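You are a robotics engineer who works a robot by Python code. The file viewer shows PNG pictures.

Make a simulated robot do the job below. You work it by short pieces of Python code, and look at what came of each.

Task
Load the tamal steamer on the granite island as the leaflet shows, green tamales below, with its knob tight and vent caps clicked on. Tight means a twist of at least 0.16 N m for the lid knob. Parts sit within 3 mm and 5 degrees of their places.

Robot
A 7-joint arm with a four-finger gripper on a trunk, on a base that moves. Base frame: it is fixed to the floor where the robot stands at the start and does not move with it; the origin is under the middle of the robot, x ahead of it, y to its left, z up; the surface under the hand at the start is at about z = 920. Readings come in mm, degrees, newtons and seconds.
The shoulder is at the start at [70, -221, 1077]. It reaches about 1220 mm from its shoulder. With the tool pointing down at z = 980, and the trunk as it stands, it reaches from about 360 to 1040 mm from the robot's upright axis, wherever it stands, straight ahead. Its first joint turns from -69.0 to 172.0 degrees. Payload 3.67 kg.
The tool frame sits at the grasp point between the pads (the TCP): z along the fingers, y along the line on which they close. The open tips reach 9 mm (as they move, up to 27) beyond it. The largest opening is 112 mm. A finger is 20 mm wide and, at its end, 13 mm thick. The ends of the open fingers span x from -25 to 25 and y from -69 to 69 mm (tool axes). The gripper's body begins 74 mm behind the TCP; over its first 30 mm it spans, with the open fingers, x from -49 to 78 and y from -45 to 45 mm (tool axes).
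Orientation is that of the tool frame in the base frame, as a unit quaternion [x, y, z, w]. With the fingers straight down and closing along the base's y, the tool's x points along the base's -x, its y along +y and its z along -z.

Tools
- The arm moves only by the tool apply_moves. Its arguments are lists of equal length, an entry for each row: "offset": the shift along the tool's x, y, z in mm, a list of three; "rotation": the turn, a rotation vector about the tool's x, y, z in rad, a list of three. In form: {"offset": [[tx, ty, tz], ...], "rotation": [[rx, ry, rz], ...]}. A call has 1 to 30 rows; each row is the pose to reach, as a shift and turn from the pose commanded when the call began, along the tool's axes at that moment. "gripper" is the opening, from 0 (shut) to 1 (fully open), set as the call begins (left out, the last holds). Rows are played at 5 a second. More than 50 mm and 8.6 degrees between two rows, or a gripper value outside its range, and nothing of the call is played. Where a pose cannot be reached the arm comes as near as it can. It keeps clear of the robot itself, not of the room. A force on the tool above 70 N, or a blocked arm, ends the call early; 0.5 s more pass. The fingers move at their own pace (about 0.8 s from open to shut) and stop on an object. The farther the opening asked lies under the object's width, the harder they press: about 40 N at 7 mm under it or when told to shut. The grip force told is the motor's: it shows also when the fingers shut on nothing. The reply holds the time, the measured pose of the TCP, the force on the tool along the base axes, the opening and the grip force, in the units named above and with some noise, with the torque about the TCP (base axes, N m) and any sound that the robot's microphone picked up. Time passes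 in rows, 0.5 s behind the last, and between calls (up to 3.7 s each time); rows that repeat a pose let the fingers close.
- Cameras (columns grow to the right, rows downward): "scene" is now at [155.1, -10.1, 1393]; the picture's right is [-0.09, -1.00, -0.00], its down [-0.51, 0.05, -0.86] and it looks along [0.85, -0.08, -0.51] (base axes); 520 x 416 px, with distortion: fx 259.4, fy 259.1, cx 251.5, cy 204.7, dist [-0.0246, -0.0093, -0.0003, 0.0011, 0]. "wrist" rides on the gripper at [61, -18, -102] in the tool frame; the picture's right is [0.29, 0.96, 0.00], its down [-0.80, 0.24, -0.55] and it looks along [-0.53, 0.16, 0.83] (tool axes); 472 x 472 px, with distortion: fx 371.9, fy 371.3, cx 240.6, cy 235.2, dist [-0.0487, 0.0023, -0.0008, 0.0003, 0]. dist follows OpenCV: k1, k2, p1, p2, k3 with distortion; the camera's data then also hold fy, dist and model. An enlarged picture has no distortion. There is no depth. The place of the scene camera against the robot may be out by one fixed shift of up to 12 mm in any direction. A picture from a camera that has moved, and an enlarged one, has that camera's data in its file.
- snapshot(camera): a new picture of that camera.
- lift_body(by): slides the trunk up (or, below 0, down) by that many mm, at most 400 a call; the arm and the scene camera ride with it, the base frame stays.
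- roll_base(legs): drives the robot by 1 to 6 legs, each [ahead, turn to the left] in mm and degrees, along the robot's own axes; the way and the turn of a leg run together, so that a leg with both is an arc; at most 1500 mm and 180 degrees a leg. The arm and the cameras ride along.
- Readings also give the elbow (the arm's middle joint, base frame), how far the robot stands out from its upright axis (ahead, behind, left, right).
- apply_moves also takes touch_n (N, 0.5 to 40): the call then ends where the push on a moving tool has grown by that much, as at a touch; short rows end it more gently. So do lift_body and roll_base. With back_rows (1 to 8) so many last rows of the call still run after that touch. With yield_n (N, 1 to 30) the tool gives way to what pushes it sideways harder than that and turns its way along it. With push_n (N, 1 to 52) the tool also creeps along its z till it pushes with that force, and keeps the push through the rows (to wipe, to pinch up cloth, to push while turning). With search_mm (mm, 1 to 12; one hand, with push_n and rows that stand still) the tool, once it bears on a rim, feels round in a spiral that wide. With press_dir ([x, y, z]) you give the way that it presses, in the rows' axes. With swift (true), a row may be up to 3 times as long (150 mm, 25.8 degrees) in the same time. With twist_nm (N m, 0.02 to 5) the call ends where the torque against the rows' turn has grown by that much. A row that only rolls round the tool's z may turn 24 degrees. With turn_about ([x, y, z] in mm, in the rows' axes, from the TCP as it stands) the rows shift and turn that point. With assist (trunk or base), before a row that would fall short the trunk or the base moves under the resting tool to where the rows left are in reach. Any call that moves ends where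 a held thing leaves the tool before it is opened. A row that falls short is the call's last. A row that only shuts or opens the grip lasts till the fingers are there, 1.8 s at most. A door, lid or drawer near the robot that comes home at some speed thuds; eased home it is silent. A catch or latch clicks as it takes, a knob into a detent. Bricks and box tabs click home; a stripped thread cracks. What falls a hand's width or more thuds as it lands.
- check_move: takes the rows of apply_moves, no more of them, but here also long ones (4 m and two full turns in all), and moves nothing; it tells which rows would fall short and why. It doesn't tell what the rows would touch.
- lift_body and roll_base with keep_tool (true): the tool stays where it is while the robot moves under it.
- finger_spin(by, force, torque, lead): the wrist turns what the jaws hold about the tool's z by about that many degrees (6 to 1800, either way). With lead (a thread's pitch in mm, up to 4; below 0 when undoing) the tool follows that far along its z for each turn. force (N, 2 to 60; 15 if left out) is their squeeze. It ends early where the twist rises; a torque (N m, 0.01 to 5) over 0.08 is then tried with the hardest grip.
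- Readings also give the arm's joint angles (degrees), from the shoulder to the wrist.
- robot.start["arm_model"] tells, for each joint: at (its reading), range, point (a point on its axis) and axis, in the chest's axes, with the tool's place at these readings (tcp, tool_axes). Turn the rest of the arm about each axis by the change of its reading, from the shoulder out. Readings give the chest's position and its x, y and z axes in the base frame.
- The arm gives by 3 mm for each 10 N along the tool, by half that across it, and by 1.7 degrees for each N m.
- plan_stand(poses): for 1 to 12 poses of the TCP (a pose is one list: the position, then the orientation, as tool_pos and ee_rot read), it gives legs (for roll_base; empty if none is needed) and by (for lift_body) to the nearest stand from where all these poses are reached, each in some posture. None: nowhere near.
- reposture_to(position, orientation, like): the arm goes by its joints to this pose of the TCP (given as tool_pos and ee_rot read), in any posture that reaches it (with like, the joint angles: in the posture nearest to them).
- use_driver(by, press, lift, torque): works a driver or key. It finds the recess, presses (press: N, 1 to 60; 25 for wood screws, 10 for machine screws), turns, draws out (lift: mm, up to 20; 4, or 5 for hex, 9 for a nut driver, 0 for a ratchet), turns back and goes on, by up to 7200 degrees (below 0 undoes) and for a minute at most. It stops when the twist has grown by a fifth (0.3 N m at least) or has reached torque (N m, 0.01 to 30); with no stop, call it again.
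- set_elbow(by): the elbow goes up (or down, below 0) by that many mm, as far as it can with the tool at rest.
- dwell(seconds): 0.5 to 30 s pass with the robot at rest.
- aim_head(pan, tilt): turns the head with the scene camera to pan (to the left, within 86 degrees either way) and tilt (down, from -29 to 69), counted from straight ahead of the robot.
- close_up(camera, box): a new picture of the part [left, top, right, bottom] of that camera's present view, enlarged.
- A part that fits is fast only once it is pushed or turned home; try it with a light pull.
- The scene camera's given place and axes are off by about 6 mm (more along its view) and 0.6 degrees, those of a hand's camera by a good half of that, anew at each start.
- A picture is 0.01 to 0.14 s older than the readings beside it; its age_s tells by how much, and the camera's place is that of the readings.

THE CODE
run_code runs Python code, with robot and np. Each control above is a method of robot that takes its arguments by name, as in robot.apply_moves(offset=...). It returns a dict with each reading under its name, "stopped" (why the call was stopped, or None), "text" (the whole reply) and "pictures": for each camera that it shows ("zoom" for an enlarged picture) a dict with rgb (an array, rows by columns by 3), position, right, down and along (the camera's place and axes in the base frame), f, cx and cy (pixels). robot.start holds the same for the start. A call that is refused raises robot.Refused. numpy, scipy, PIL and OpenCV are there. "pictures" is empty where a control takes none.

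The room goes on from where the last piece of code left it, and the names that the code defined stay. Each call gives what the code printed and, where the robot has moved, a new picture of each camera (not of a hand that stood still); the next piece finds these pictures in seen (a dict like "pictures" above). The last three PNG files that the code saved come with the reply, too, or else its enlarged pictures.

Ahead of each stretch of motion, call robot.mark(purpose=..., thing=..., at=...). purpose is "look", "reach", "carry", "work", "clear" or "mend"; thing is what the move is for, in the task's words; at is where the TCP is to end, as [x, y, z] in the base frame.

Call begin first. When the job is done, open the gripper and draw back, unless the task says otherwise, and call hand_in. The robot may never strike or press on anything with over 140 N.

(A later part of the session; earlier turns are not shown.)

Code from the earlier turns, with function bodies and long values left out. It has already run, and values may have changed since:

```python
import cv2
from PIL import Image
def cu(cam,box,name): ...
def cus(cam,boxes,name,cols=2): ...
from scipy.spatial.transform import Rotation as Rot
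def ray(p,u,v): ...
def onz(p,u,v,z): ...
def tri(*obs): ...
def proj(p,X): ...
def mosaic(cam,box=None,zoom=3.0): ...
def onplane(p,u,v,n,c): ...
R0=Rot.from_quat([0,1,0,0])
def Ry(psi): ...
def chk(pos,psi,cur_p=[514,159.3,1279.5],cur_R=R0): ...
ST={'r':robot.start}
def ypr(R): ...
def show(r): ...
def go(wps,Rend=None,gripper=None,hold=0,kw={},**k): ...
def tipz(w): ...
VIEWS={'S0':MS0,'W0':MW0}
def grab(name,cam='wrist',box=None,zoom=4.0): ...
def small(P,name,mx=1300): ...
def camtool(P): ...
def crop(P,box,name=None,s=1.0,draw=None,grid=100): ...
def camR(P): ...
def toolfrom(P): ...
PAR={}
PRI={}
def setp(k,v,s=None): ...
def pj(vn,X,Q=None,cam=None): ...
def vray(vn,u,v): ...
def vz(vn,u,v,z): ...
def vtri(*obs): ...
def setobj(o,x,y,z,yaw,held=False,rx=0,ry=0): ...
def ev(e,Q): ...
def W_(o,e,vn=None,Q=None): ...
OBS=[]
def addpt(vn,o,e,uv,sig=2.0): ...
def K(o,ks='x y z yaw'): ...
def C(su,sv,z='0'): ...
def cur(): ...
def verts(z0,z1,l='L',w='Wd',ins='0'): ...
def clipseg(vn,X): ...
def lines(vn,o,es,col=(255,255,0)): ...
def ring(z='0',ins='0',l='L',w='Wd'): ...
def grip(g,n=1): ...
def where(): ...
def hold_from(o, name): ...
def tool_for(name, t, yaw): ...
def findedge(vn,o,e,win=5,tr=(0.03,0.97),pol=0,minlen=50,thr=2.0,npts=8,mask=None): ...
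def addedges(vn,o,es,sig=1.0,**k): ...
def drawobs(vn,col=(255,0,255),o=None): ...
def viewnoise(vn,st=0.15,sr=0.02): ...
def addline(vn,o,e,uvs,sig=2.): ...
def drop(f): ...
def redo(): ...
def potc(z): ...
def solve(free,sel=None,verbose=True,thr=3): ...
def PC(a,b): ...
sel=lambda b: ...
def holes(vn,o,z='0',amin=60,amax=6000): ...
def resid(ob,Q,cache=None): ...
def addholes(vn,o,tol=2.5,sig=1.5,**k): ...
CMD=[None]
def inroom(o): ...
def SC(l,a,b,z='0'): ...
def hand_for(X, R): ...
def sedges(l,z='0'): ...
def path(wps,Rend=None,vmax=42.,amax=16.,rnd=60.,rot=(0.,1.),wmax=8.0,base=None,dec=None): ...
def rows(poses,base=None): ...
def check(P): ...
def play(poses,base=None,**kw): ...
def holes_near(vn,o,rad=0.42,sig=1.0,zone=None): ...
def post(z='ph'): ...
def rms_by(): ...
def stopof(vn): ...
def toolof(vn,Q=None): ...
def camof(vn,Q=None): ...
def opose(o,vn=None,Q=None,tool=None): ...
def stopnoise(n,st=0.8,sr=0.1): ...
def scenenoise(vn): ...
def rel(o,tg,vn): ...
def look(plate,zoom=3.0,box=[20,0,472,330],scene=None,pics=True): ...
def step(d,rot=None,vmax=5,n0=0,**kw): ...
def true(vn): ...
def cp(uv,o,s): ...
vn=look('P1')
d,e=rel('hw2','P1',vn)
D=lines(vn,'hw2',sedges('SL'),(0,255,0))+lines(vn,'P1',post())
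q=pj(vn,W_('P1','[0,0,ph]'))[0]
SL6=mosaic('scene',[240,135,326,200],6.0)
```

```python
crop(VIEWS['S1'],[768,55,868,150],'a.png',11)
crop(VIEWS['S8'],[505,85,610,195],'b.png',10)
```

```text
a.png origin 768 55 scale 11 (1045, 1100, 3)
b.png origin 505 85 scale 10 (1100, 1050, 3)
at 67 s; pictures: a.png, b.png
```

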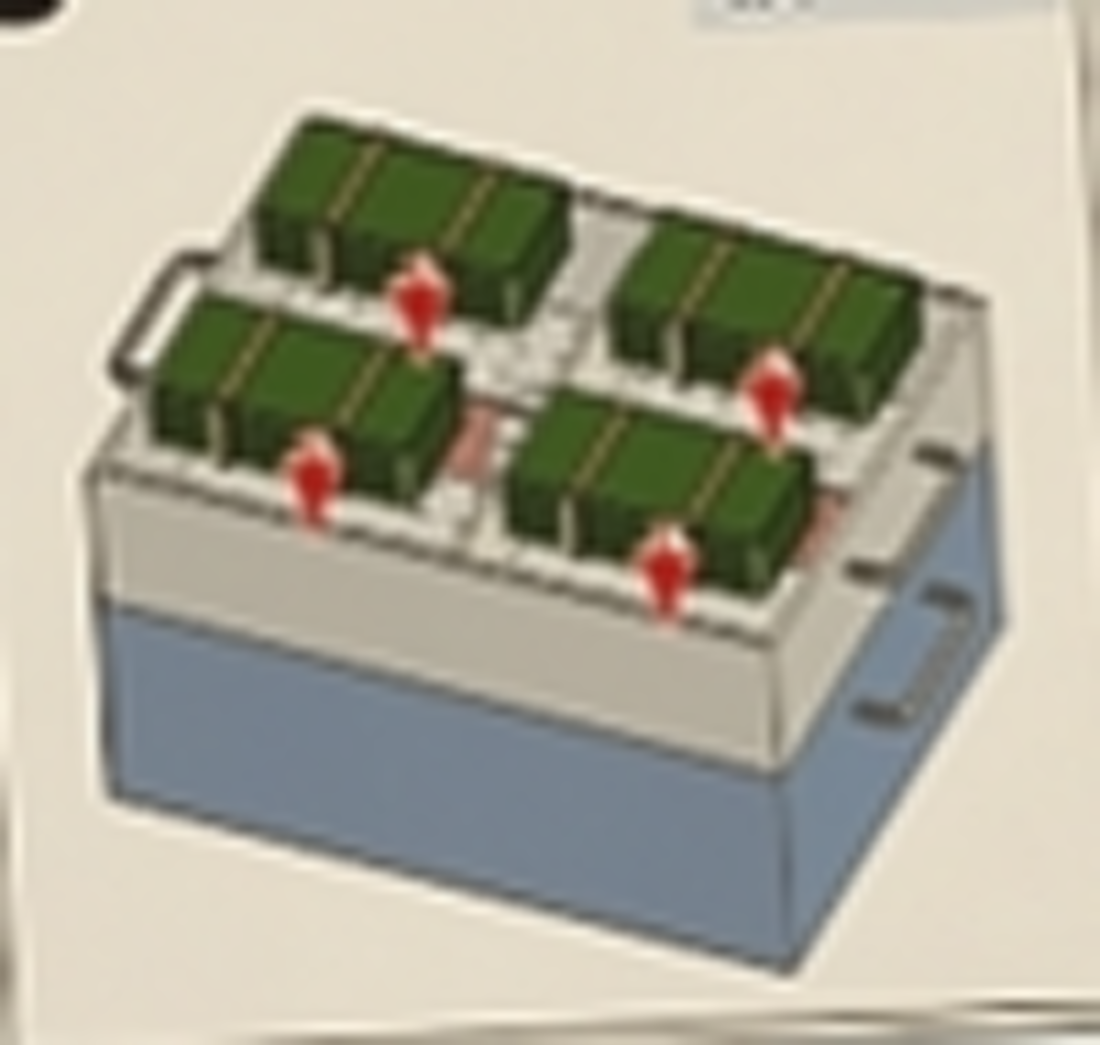

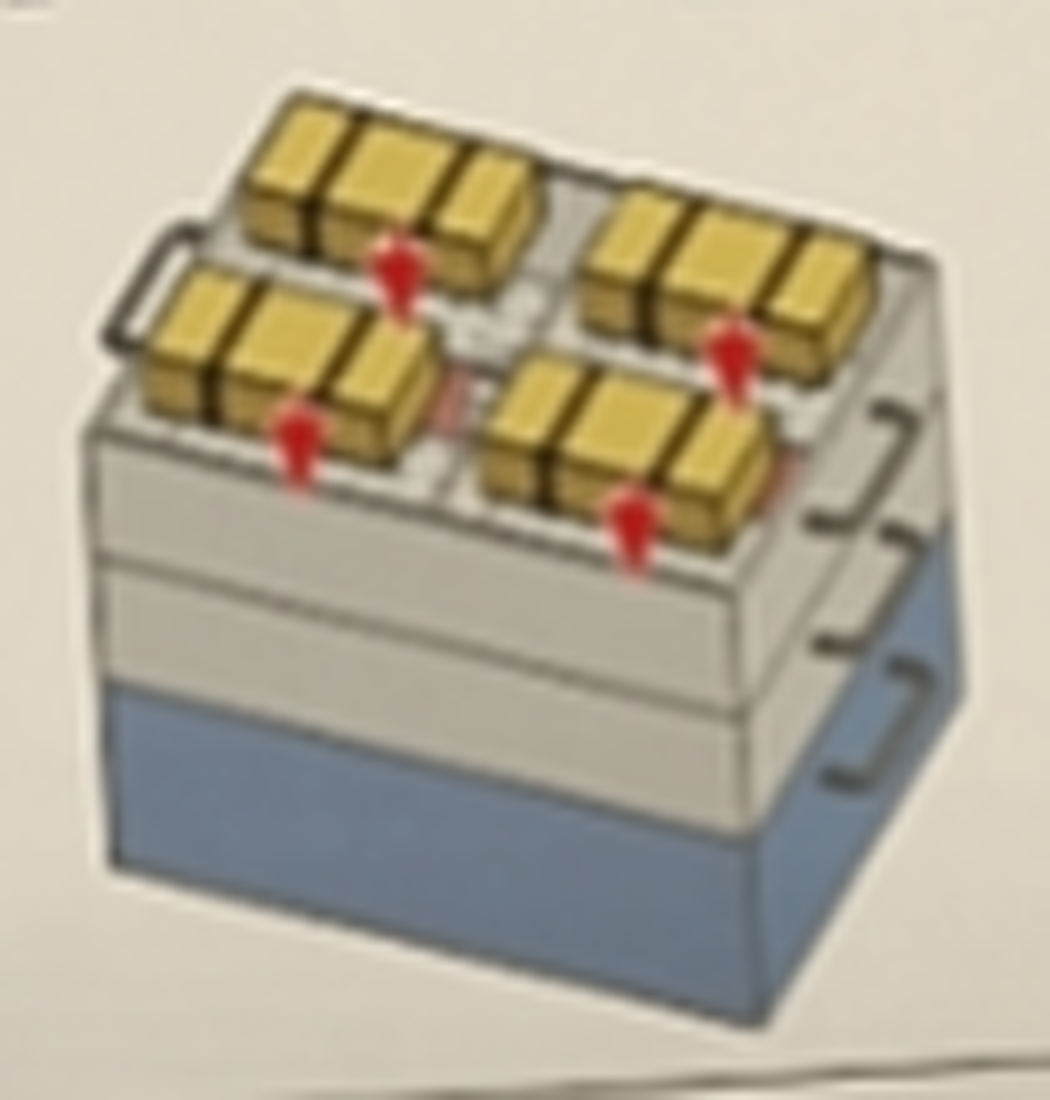

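```python
vn='S6';p,M,_=toolof(vn)
D=[]
def hp(vn,X):
    p,M,_=toolof(vn);return pj(vn,np.array(X,float)@M.T+p+M@[PAR['hand.x'],PAR['hand.y'],0])
for z in range(-30,41,10):
    q=hp(vn,[[-23,-45,z],[-23,45,z]]);D.append((q[0],q[1],(255,255,0)))
for y in (-13,-26,-31,-36,13,26,31,36):
    q=hp(vn,[[-23,y,-30],[-23,y,40]]);D.append((q[0],q[1],(0,255,255)))
crop(VIEWS[vn],[330,150,590,370],'a.png',5,D)
# tamal fit: rounded box against the colour outline
def tmask(vn,kind):
    h=cv2.cvtColor(cv2.GaussianBlur(VIEWS[vn]['rgb'],(0,0),0.8),cv2.COLOR_RGB2HSV).astype(int)
    if kind=='g':return ((h[...,0]>31)&(h[...,0]<62)&(h[...,1]>115)&(h[...,2]>14)).astype(np.uint8)
    return ((h[...,0]>16)&(h[...,0]<30)&(h[...,1]>105)&(h[...,2]>70)).astype(np.uint8)
im=VIEWS['S16']['rgb'].copy();im[tmask('S16','g')>0]=(0,255,0);im[tmask('S16','y')>0]=(255,0,255);Image.fromarray(im).save('b.png')
```

```text
a.png origin 330 150 scale 5 (1100, 1300, 3)
at 67 s; pictures: a.png, b.png
```

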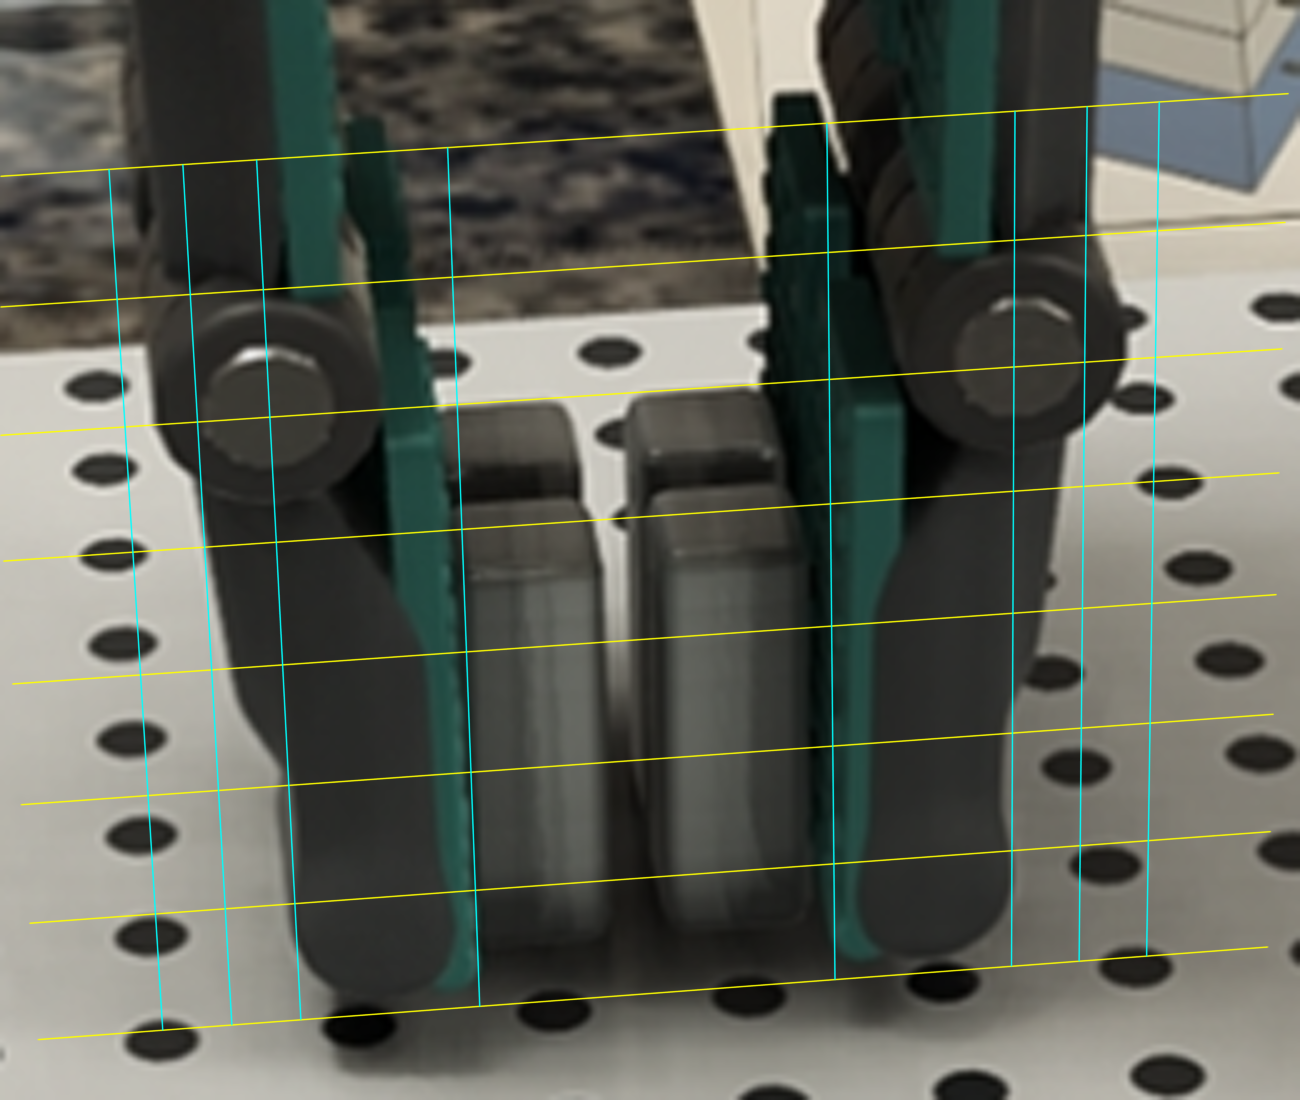

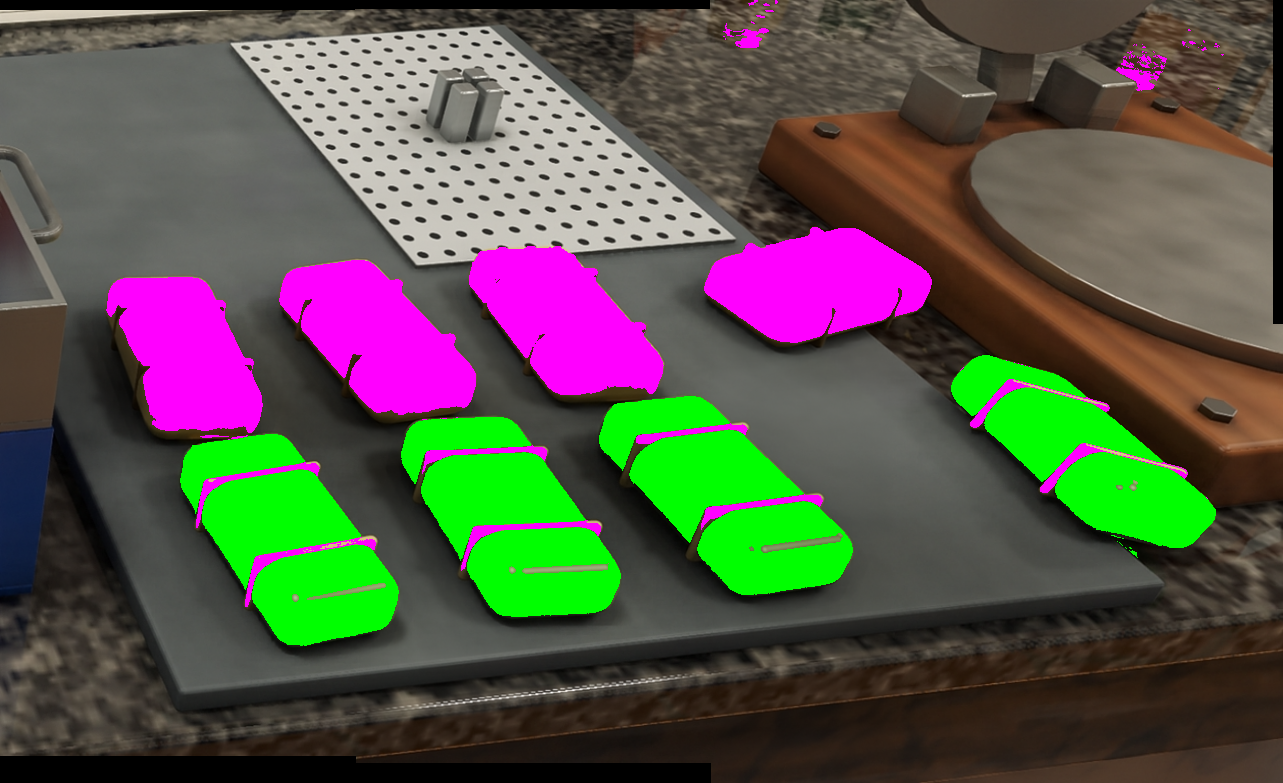

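```python
def tmask(vn,kind):
    h=cv2.cvtColor(cv2.GaussianBlur(VIEWS[vn]['rgb'],(0,0),0.7),cv2.COLOR_RGB2HSV).astype(int)
    if kind=='g':m=(h[...,0]>33)&(h[...,0]<62)&(h[...,1]>125)&(h[...,2]>14)
    else:m=(h[...,0]>16)&(h[...,0]<30)&(h[...,1]>np.where(h[...,2]>200,70,125))&(h[...,2]>30)
    return m.astype(np.uint8)
for k,v in dict(TL=94,TW=45,TH=24,TR=9).items():setp(k,v)
SG=np.array([[a,b,c] for a in(-1,1) for b in(-1,1) for c in(-1,1)],float)
EI=np.array([(i,j) for i in range(8) for j in range(i) if np.abs(SG[i]-SG[j]).sum()==2])
_resid0=resid
def resid(ob,Q,cache=None):
    if ob['kind']!='S':return _resid0(ob,Q,cache)
    cache={} if cache is None else cache;vn=ob['vn'];o=ob['o'];P=VIEWS[vn]
    if vn not in cache:cache[vn]=camof(vn,Q)
    c,Rc=cache[vn];t,R=opose(o,vn,Q);uv=ob['uv']
    d=np.c_[(uv[:,0]-P['cx'])/P['f'],(uv[:,1]-P['cy'])/P['f'],np.ones(len(uv))]@Rc.T@R;d/=np.linalg.norm(d,axis=1)[:,None];c=R.T@(c-t)
    V=SG*(np.array([Q['TL'],Q['TW'],Q['TH']])/2-Q['TR'])-c
    Vp=V[None]-(d@V.T)[...,None]*d[:,None,:];A=Vp[:,EI[:,0]];B=Vp[:,EI[:,1]]-A
    s=np.clip(-(A*B).sum(2)/np.maximum((B*B).sum(2),1e-9),0,1);dist=np.linalg.norm(A+s[...,None]*B,axis=2).min(1)
    return (dist-Q['TR'])*P['f']/np.linalg.norm(c)
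SPH=np.array([[np.cos(a)*np.cos(b),np.sin(a)*np.cos(b),np.sin(b)] for a in np.linspace(0,2*np.pi,25)[:-1] for b in np.linspace(-1.5,1.5,13)])
def tsil(vn,o):
    X=(SG*(np.array([PAR['TL'],PAR['TW'],PAR['TH']])/2-PAR['TR']))[:,None]+SPH[None]*PAR['TR']
    return cv2.convexHull(pj(vn,W_(o,X.reshape(-1,3),vn)).astype(np.float32))[:,0]
def tdraw(vn,o,col=(0,255,255)):
    h=tsil(vn,o);return [(a,b,col) for a,b in zip(h,np.roll(h,1,0))]
def addsil(vn,o,kind,tol=3.0,sig=1.5,excl=None,n=90):
    drop(lambda b:b['vn']==vn and b['o']==o and b['kind']=='S')
    P=VIEWS[vn]
    if 'm'+kind not in P:P['m'+kind]=cv2.morphologyEx(tmask(vn,kind),cv2.MORPH_OPEN,np.ones((3,3),np.uint8))
    m=P['m'+kind];h=tsil(vn,o).astype(float);h=np.r_[h,h[:1]];S=np.r_[0,np.cumsum(np.linalg.norm(np.diff(h,axis=0),axis=1))]
    f=lambda s:np.c_[np.interp(s%S[-1],S,h[:,0]),np.interp(s%S[-1],S,h[:,1])]
    s=np.linspace(0,S[-1],n,endpoint=False);q=f(s);tg=f(s+3)-f(s-3);nr=np.c_[tg[:,1],-tg[:,0]];nr/=np.linalg.norm(nr,axis=1)[:,None]
    if ((q-q.mean(0))*nr).sum()<0:nr=-nr
    w=tol*P['f']/np.linalg.norm(opose(o,vn)[0]-camof(vn)[0]);k=np.arange(-w-4,w+4,0.5);out=[];H,Wi=m.shape;mf=m.astype(np.float32)
    hs=cv2.cvtColor(P['rgb'],cv2.COLOR_RGB2HSV)
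    for a,b in zip(q,nr):
        pts=(a+k[:,None]*b).astype(np.float32)
        if pts.min()<22 or pts[:,0].max()>Wi-22 or pts[:,1].max()>H-22:continue
        v=cv2.remap(mf,pts[None,:,0],pts[None,:,1],cv2.INTER_LINEAR)[0]>0.5
        c=[i for i in range(6,len(k)-7) if v[i-5:i+1].all() and not v[i+1:i+7].any()]
        if not c:continue
        i=min(c,key=lambda i:abs(k[i]));u=a+(k[i]+.25)*b
        if excl is not None and excl[int(u[1]),int(u[0])]:continue
        out.append(u)
    if len(out)>5:OBS.append(dict(vn=vn,o=o,kind='S',e='sil',uv=np.array(out),sig=sig))
    return len(out)
seed={'g1':((235,455),(340,610)),'g2':((462,440),(558,585)),'g3':((655,415),(797,560)),'g4':((1005,380),(1165,510)),'y1':((158,295),(203,408)),'y2':((328,280),(428,390)),'y3':((522,265),(608,372)),'y4':((755,300),(885,265))}
for o,(a,b) in seed.items():
    A=vz('S16',*a,946);B=vz('S16',*b,946);c=(A+B)/2;setobj(o,c[0],c[1],943.5,np.degrees(np.arctan2(*(A-B)[1::-1])))
PAR['g4.rx']=15;PAR['g4.z']=941;c=vz('S16',1085,450,941);PAR['g4.x'],PAR['g4.y']=c[:2]
tam=list(seed)
for o in tam:PRI[o+'.z']=(943.5,0.3)
PRI['g4.z']=(940,3)
selS=lambda b:b['kind']=='S'
for tol in(8,4,2.5):
    for o in tam:addsil('S16',o,o[0],tol)
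    solve(sum([K(o) for o in tam],[])+['g4.rx','g4.ry']+(['TL','TW','TH','TR'] if tol<8 else []),selS,verbose=tol<3,thr=99)
crop(VIEWS['S16'],[80,200,1283,700],'a.png',1.2,sum([tdraw('S16',o) for o in tam],[])+drawobs('S16'))
```

```text
g1.x=574.03±0.30  g1.y=-256.28±0.19  g1.z=943.32±0.29  g1.yaw=6.93±0.26  g2.x=577.08±0.31  g2.y=-346.38±0.25  g2.z=943.32±0.29  g2.yaw=-1.85±0.28  g3.x=580.16±0.31  g3.y=-436.56±0.31  g3.z=943.36±0.29  g3.yaw=3.67±0.35  g4.x=592.16±1.98  g4.y=-600.67±2.78  g4.z=940.20±2.11  g4.yaw=-6.11±1.15  y1.x=680.24±0.38  y1.y=-252.64±0.20  y1.z=943.54±0.29  y1.yaw=-3.84±0.26  y2.x=683.42±0.38  y2.y=-342.29±0.25  y2.z=943.61±0.29  y2.yaw=6.99±0.33  y3.x=686.79±0.39  y3.y=-432.30±0.31  y3.z=943.62±0.29  y3.yaw=-1.99±0.35  y4.x=700.30±0.40  y4.y=-565.67±0.44  y4.z=943.72±0.30  y4.yaw=102.94±0.38  g4.rx=17.38±0.63  g4.ry=0.74±0.41  TL=89.14±0.42  TW=47.08±0.35  TH=25.52±0.33  TR=8.63±0.51
n 8 rms 4.17
a.png origin 80 200 scale 1.2 (600, 1444, 3)
at 67 s; pictures: a.png
```

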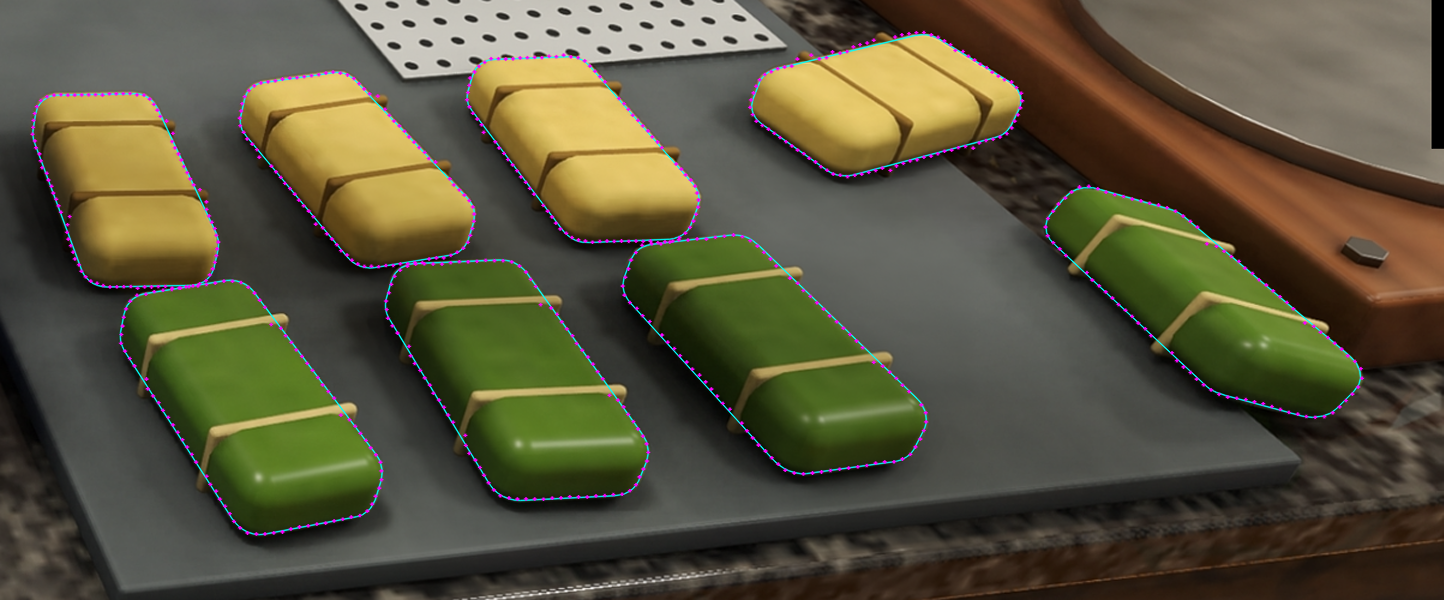

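```python
t,R=opose('hw2','W16');setobj('WS1',*t,np.degrees(np.arctan2(R[1,0],R[0,0])))
CMD[0]=(CMD[0][0]+[-0.2,-0.8,0.3],CMD[0][1])
def tam_grasp(o,dz=23.2,yaw=None):
    Rg=Ry(PAR[o+'.yaw'] if yaw is None else yaw);return hand_for(W_(o,'[0,0,0]')+[0,0,dz],Rg),Rg
p0=CMD[0][0]
robot.mark(purpose='clear',thing='first white divider strip',at=p0.tolist())
grip(66/112)
g,Rg=tam_grasp('g1');print(g)
P=path([[p0[0],p0[1],1130],[g[0],g[1],1120],g],Rg,vmax=42,amax=14,rnd=[40,60],rot=(0.15,0.8),dec=7)
if check(P):
    robot.mark(purpose='reach',thing='first green tamal',at=g.tolist())
    play(P);r=grip(43/112)
    vn=look(None,zoom=3,box=[0,0,472,400]);crop(VIEWS[vn],[0,0,2000,2000],'a.png',0.85,tdraw(vn,'g1'))
```

```text
t 68.2 pos [ 706.3  -34.7 1054.8] yaw/ty/tx [ 2.41 -0.11  0.  ] F [0.0, 0.4, 0.4] T [-0.04, -0.01, 0.02] w 65.8 gf 0.8 stopped None
    mean force: [0.21, -0.27, 0.31] | joint angles: [127.7, 28.2, 63.3, 101.2, -58.7, -78.5, 59.6] | joints allow a turn about the tool's z of: [160.0, -240.0] | chest position: [0.4, -0.8, 1077.3]
[ 573.66 -257.21  966.52]
16 rows: every row is in reach
t 71.8 pos [ 574.2 -257.2  969.3] yaw/ty/tx [ 7.   -0.11  0.12] F [-0.6, 0.5, -1.0] T [0.01, -0.03, -0.01] w 65.8 gf 0.1 stopped None
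    joint angles: [131.7, 58.6, 55.5, 126.3, -72.0, -80.2, 52.8] | joints allow a turn about the tool's z of: [210.0, -220.0] | chest position: [0.4, -0.9, 1077.8]
    at [ 574.42 -257.7   966.29] [ 7.11 -0.13 -0.11]  off aim [ 0.77 -0.49 -0.23]  meas-cmd [ 0.77 -0.49 -0.23] [ 0.17 -0.13 -0.11]
t 72.6 pos [ 574.3 -257.7  969.8] yaw/ty/tx [ 7.   -0.22  0.13] F [0.3, -0.3, 2.2] T [0.01, -0.04, -0.01] w 45.3 gf 8.6 stopped None
    mean force: [-0.2, 0.02, 1.27] | joint angles: [131.8, 58.7, 55.5, 126.3, -72.0, -80.2, 52.8] | joints allow a turn about the tool's z of: [210.0, -220.0] | chest position: [0.3, -1.1, 1077.8]
a.png origin 0 0 scale 0.85 (1063, 1253, 3)
at 73 s; pictures: scene, wrist, a.png
```

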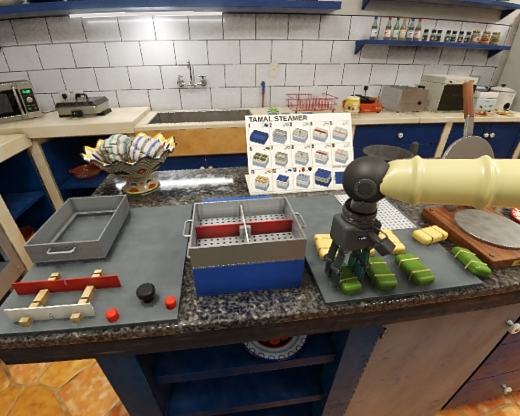

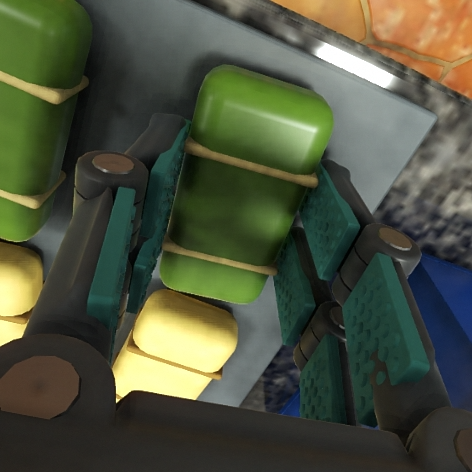

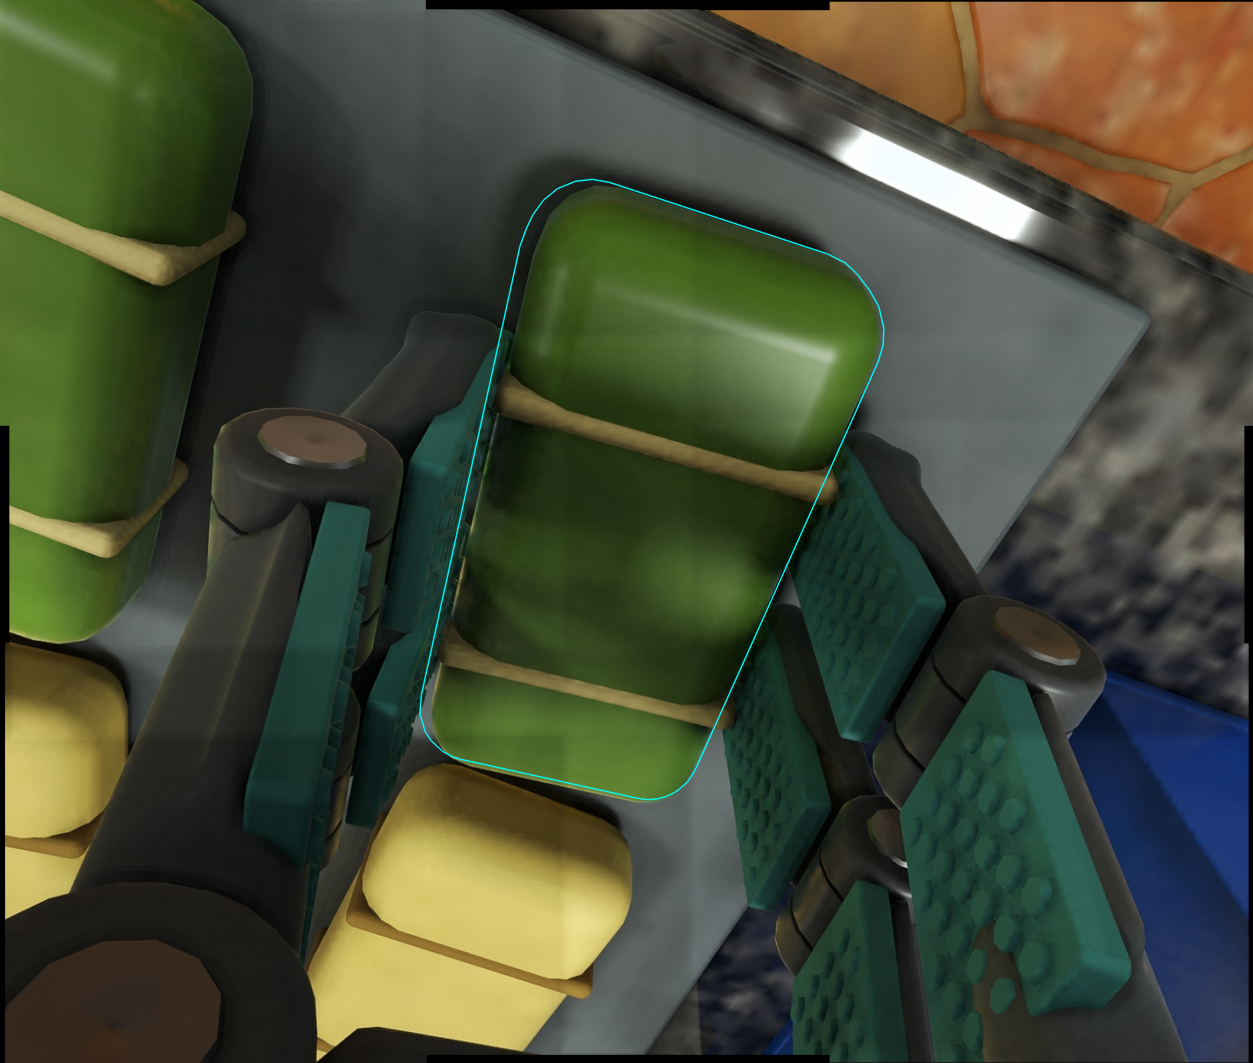

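```python
print(ST['r']['elbow'])
def fit_held(vn,name,kind,free=[],x=0,yaw=0,z=-23):
    setobj(name,x,PAR['hand.y'],z,yaw,True)
    for k,s in dict(y=0.4,z=1.0,yaw=1,rx=1,ry=1).items():PRI[f'{name}.{k}']=(PAR[f'{name}.{k}'],s)
    for tol in(5,3,2):
        n=addsil(vn,name,kind,tol,sig=2.5);solve(K(name,'x y z yaw rx ry')+free,lambda b:b['o']==name,verbose=tol==2,thr=99)
PRI['TW']=(45,0.3);PRI['TL']=(90,1);PRI['TH']=(25.5,0.5);PRI['TR']=(9,1)
fit_held('W17','hg1','g',['TL','TW','TH','TR'])
solve(sum([K(o) for o in tam],[])+['g4.rx','g4.ry','TL','TW','TH','TR']+K('hg1','x y z yaw rx ry'),selS,thr=99)
crop(VIEWS['W17'],[400,150,1200,1000],'a.png',1.2,tdraw('W17','hg1')+drawobs('W17'))
def cell_pose(name,pl,su,sv,dz,lean=3.0,v=44.8,u=62.0):
    # su=+1 left, sv=+1 near; dz: tamal's underside above the plate
    c=W_(pl,np.array([su*u,sv*v,PAR['TH']/2+dz]));yaw=PAR[pl+'.yaw'];ax=Rot.from_euler('z',yaw,degrees=True).apply([1,0,0])
    hy=PAR[name+'.yaw'];R=Rot.from_rotvec(ax*sv*lean,degrees=True)*Ry(yaw-180-hy)
    th=np.array([PAR[name+'.'+k] for k in 'xyz']);return c-(R*R0.inv()).apply(th),R
pT,RT=cell_pose('hg1','P1',1,-1,20);print(pT,ypr(RT),RT.apply([0,0,-1]))
```

```text
[303.7, -651.8, 1258.6]
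hg1.x=0.74±0.35  hg1.y=1.16±0.10  hg1.z=-24.79±0.64  hg1.yaw=0.09±0.14  hg1.rx=-0.37±0.58  hg1.ry=1.13±0.56  TL=89.30±0.56  TW=44.75±0.23  TH=24.85±0.47  TR=8.55±0.34
n 1 rms 14.83
g1.x=573.94±0.30  g1.y=-256.20±0.19  g1.z=943.38±0.29  g1.yaw=7.09±0.25  g2.x=577.03±0.31  g2.y=-346.32±0.25  g2.z=943.36±0.29  g2.yaw=-1.68±0.28  g3.x=580.14±0.32  g3.y=-436.52±0.31  g3.z=943.37±0.29  g3.yaw=3.78±0.35  g4.x=591.93±1.98  g4.y=-600.33±2.79  g4.z=940.46±2.12  g4.yaw=-6.22±1.13  y1.x=680.16±0.38  y1.y=-252.57±0.20  y1.z=943.59±0.29  y1.yaw=-3.51±0.26  y2.x=683.38±0.38  y2.y=-342.25±0.25  y2.z=943.62±0.29  y2.yaw=7.19±0.33  y3.x=686.77±0.40  y3.y=-432.27±0.32  y3.z=943.62±0.29  y3.yaw=-1.77±0.35  y4.x=700.26±0.40  y4.y=-565.69±0.44  y4.z=943.71±0.30  y4.yaw=102.63±0.38  g4.rx=17.43±0.61  g4.ry=0.89±0.40  TL=88.31±0.25  TW=45.69±0.18  TH=25.30±0.22  TR=7.43±0.26  hg1.x=1.06±0.15  hg1.y=1.43±0.09  hg1.z=-27.17±0.31  hg1.yaw=-0.03±0.15  hg1.rx=-0.92±0.59  hg1.ry=-1.23±0.46
n 9 rms 6.48
a.png origin 400 150 scale 1.2 (1020, 960, 3)
[ 702.3    27.15 1069.48] [-87.99  -3.     0.1 ] [-0.05 -0.    1.  ]
at 73 s; pictures: a.png
```

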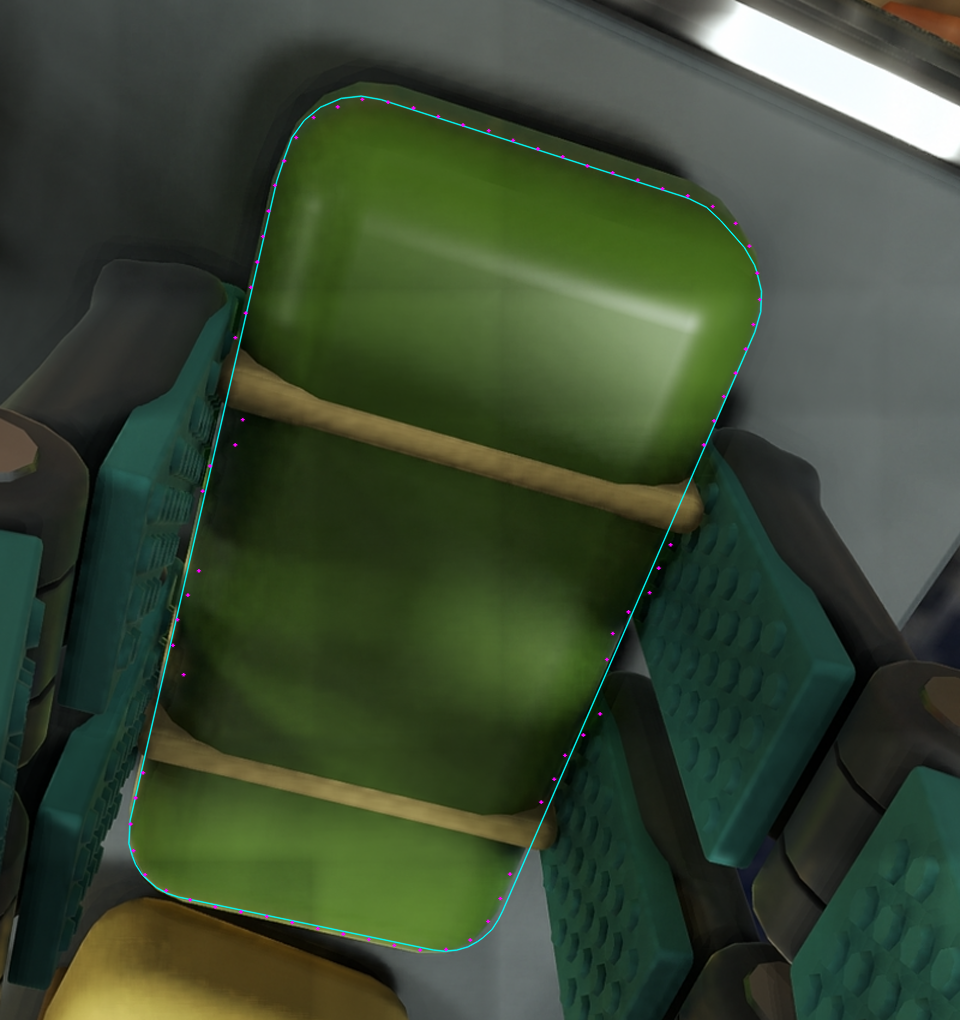

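```python
def tmask(vn,kind):
    h=cv2.cvtColor(cv2.GaussianBlur(VIEWS[vn]['rgb'],(0,0),0.8),cv2.COLOR_RGB2HSV).astype(int);w=vn[0]=='W'
    if kind=='g':m=(h[...,0]>33)&(h[...,0]<62)&(h[...,1]>(60 if w else 125))&(h[...,2]>14)
    else:m=(h[...,0]>16)&(h[...,0]<32)&(h[...,1]>(60 if w else np.where(h[...,2]>200,70,125)))&(h[...,2]>30)
    return m.astype(np.uint8)
VIEWS['W17'].pop('mg')
PAR.update(TL=90,TW=45,TH=25,TR=9);PRI['TL']=(90,0.5);PRI['TW']=(45,0.3);PRI['TH']=(25,0.3)
def fit_held(vn,name,kind,free=[],x=0,yaw=0,z=-23.2):
    setobj(name,x,PAR['hand.y'],z,yaw,True)
    for k,s in dict(y=0.4,z=0.7,yaw=1,rx=1,ry=0.5).items():PRI[f'{name}.{k}']=(PAR[f'{name}.{k}'],s)
    for tol in(5,3,2):
        n=addsil(vn,name,kind,tol,sig=3.5);solve(K(name,'x y z yaw rx ry')+free,lambda b:b['o']==name,verbose=tol==2,thr=99)
fit_held('W17','hg1','g',['TR','TL','TW','TH'])
crop(VIEWS['W17'],[400,150,1200,1000],'a.png',1.2,tdraw('W17','hg1')+drawobs('W17'))
# press: base and upright plate
for nm,uv,z in [('base near-left top',(1222,452),945),('base near-left bottom',(1203,505),918.3),('base far-left bottom',(759,168),918.3)]:print(nm,vz('S16',*uv,z))
b=vz('S16',1203,505,918.3);o,d=vray('S16',1222,452);print('top of base',o+d*(b[0]-o[0])/d[0])
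sp=robot.start['pictures']['scene']
for nm,uv in dict(hinge=(462,205),plate_top=(470,134),plate_left=(440,168),plate_right=(495,165),handle_top=(468,81)).items():
    o,d=ray(sp,*uv);print(nm,o+d*(830-o[0])/d[0])
```

```text
hg1.x=-0.70±0.26  hg1.y=1.00±0.10  hg1.z=-23.35±0.51  hg1.yaw=0.19±0.17  hg1.rx=-0.04±0.72  hg1.ry=0.19±0.42  TR=9.12±0.39  TL=89.82±0.39  TW=45.00±0.20  TH=25.05±0.29
n 1 rms 10.82
a.png origin 400 150 scale 1.2 (1020, 960, 3)
base near-left top [ 579.34 -651.3   945.  ]
base near-left bottom [ 576.32 -653.81  918.3 ]
base far-left bottom [ 834.03 -638.9   918.3 ]
top of base [ 576.32 -646.62  948.24]
hinge [ 830.   -796.63  945.26]
plate_top [ 830.   -712.58 1191.39]
plate_left [ 830.   -656.42 1086.23]
plate_right [ 830.   -850.72 1090.55]
handle_top [ 830.   -643.13 1333.18]
at 73 s; pictures: a.png
```

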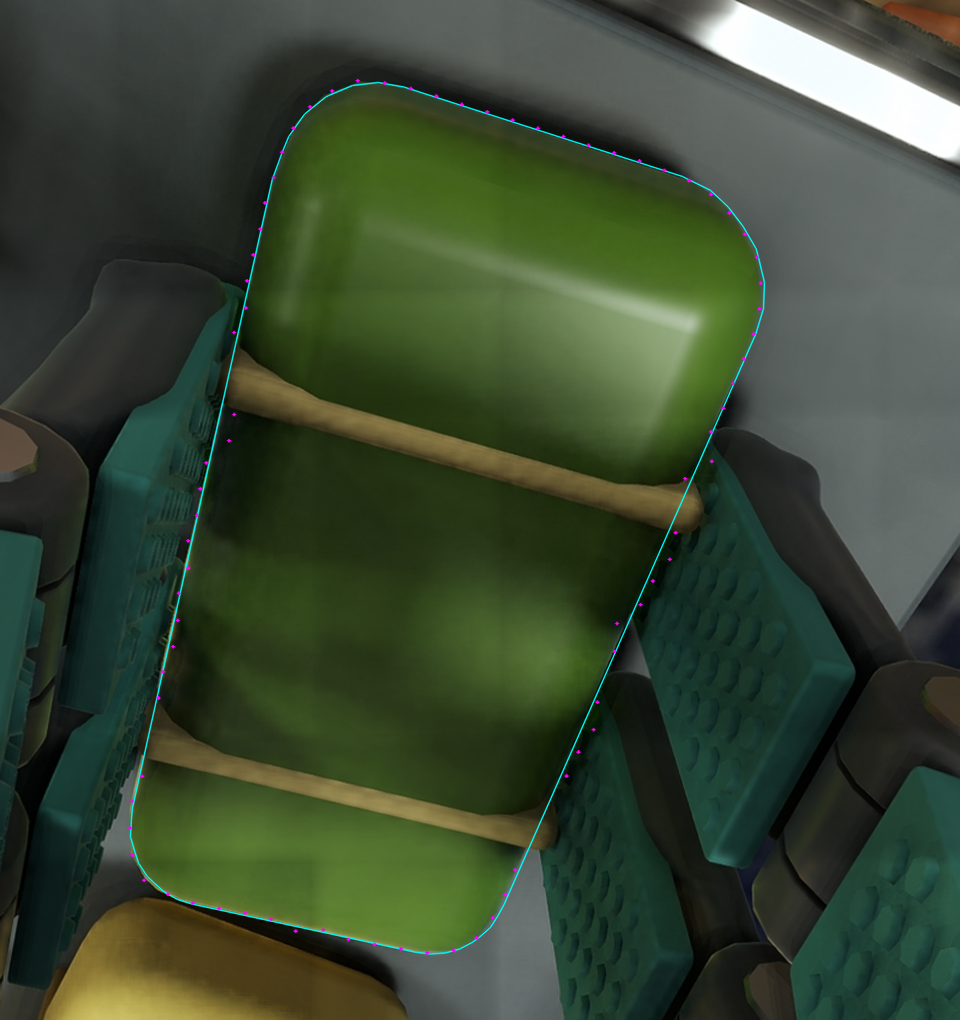

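```python
PAR.update(TL=90,TW=45,TH=25,TR=9)
def seglen(pts):return np.r_[0,np.cumsum(np.linalg.norm(np.diff(np.array(pts),axis=0),axis=1))]
def carry_tamal(name,pl,su,sv,thing,r0=60):
    pT,RT=cell_pose(name,pl,su,sv,18);p0=CMD[0][0];zt=PAR[pl+'.z']+126
    pts=[p0,np.array([p0[0],p0[1],zt]),np.array([pT[0],pT[1],zt]),pT];S=seglen(pts)
    P=path(pts[1:],RT,vmax=42,amax=10,rnd=[r0,28],rot=(55/S[-1],(S[2]-25)/(S[-1]-30)),wmax=8.4,dec=7)
    if not check(P):return None
    robot.mark(purpose='carry',thing=thing,at=(pT-[0,0,18]).tolist());play(P)
    vn=look(pl,zoom=3,box=[0,0,472,400]);true(vn);return vn
def in_cell(name,pl,vn):
    t,R=opose(name,vn);t2,R2=opose(pl);q=R2.T@(t-t2);e=Rot.from_matrix(R2.T@R).as_euler('zyx',degrees=True);print(name,'on plate (u,v,z)',q,e);return q
vn=carry_tamal('hg1','P1',1,-1,'first green tamal')
in_cell('hg1','P1',vn);crop(VIEWS[vn],[0,0,2000,2000],'a.png',0.85,tdraw(vn,'hg1')+drawobs(vn)+lines(vn,'TA',ring('0','tw')))
```

```text
23 rows: every row is in reach
t 77.5 pos [ 702.6   24.6 1065.9] yaw/ty/tx [-88.14  -3.    -0.19] F [0.5, -0.3, -0.3] T [-0.02, 0.02, -0.02] w 44.9 gf 8.7 stopped None
    joint angles: [137.6, 17.2, 51.9, 99.9, -48.4, -67.3, 147.3] | joints allow a turn about the tool's z of: [70.0, -330.0] | chest position: [0.4, -0.9, 1077.7]
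    at [ 703.68   27.18 1064.95] [-88.06  -3.1   -0.09]  off aim [0.69 1.76 1.42]  meas-cmd [0.69 1.76 1.42] [ 0.14 -0.11 -0.2 ]
W18 P1 holes 35
W18 P1 holes 35
W18 hand correction [-2.05 -0.59 -0.81  0.04  0.04 -0.1 ] rms 0.41
true [ 701.63   26.59 1064.14] [-88.16  -3.06  -0.06] true-cmd [-1.36  1.17  0.61] [ 0.04 -0.06 -0.16]
hg1 on plate (u,v,z) [ 63.15 -43.5   31.11] [-179.95   -0.03   -3.01]
a.png origin 0 0 scale 0.85 (1063, 1253, 3)
at 78 s; pictures: scene, wrist, a.png
```

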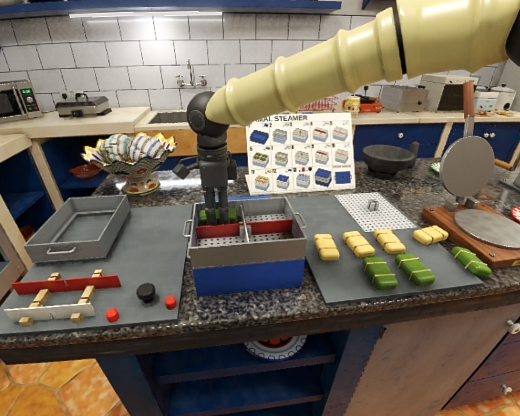

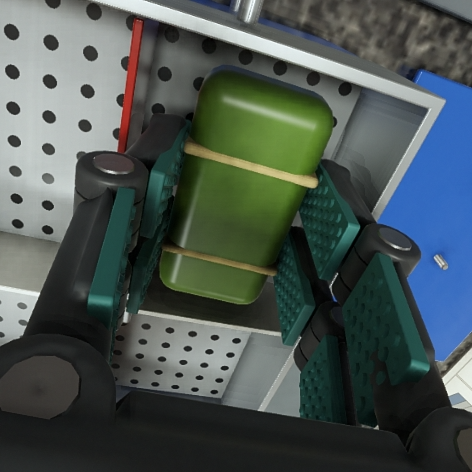

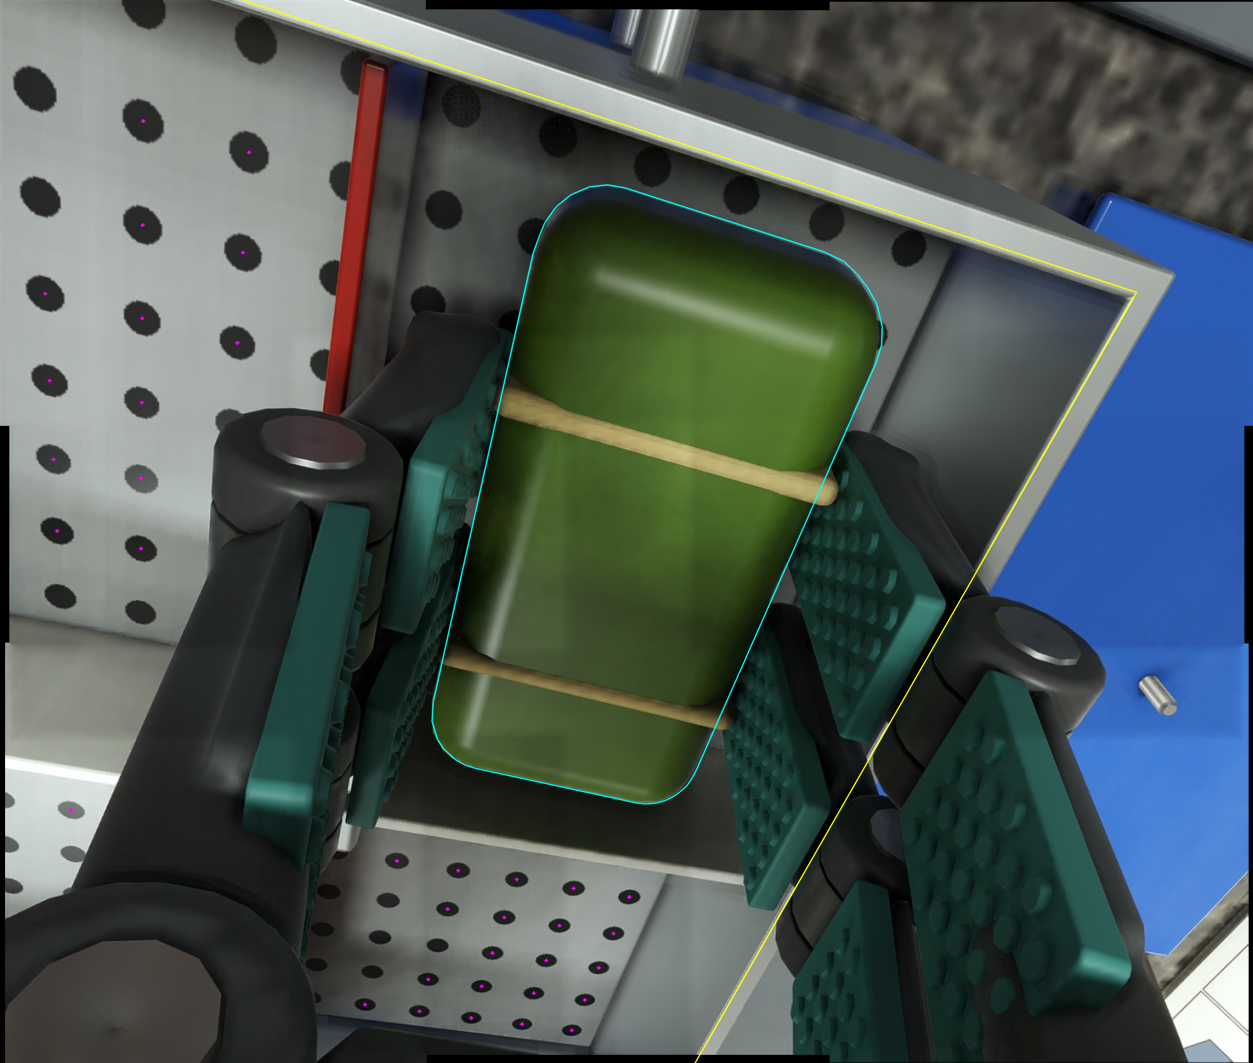

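```python
def set_tamal(name,pl,su,sv,vn,v=45.0,u=62.0):
    q=in_cell(name,pl,vn);_,R2=opose(pl);d=R2@np.array([su*u-q[0],sv*v-q[1],-(q[2]-12.5)-1.0])
    r=step(d,n0=2,vmax=4,touch_n=2.5)
    vn=look(pl,zoom=3,box=[0,0,472,400]);q=in_cell(name,pl,vn);true(vn);return vn,q
vn,q=set_tamal('hg1','P1',1,-1,vn)
if q[2]<14.5:
    robot.mark(purpose='clear',thing='first green tamal',at=CMD[0][0].tolist())
    grip(49.5/112)
    vn=look('P1',zoom=3,box=[0,0,472,400]);true(vn)
crop(VIEWS[vn],[0,0,2000,2000],'a.png',0.85,tdraw(vn,'hg1')+drawobs(vn)+lines(vn,'TA',ring('0','tw')))
```

```text
hg1 on plate (u,v,z) [ 63.15 -43.5   31.11] [-179.95   -0.03   -3.01]
t 79.1 pos [ 705.4   24.3 1050. ] yaw/ty/tx [-88.05  -2.92   0.05] F [0.5, 0.3, -0.7] T [0.03, 0.0, 0.0] w 44.9 gf 8.6 stopped stopped in row 5: the force on the tool changed by as much as was asked; the commanded pose now lies on the row's line, as far along as the tool got
    joint angles: [136.7, 17.2, 51.5, 100.4, -49.3, -66.2, 147.7] | joints allow a turn about the tool's z of: [70.0, -330.0] | chest position: [0.4, -0.8, 1077.6] | stopped in row 5: the force on the tool changed by as much as was asked; the commanded pose now lies on the row's line, as far along as the tool got
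    at [ 704.47   24.84 1049.45] [-88.09  -3.11  -0.  ]  off aim [-0.06  0.52  5.53]  meas-cmd [-0.06  0.52  0.  ] [ 0.12 -0.11 -0.1 ]
W19 P1 holes 19
W19 P1 holes 19
W19 hand correction [-0.99  0.17 -1.11 -0.   -0.   -0.07] rms 0.51
hg1 on plate (u,v,z) [ 61.54 -45.32  15.31] [-179.94   -0.08   -3.07]
true [ 703.48   25.02 1048.34] [-88.16  -3.12  -0.01] true-cmd [-1.05  0.7  -1.11] [ 0.05 -0.12 -0.11]
a.png origin 0 0 scale 0.85 (1063, 1253, 3)
at 79 s; pictures: scene, wrist, a.png
```

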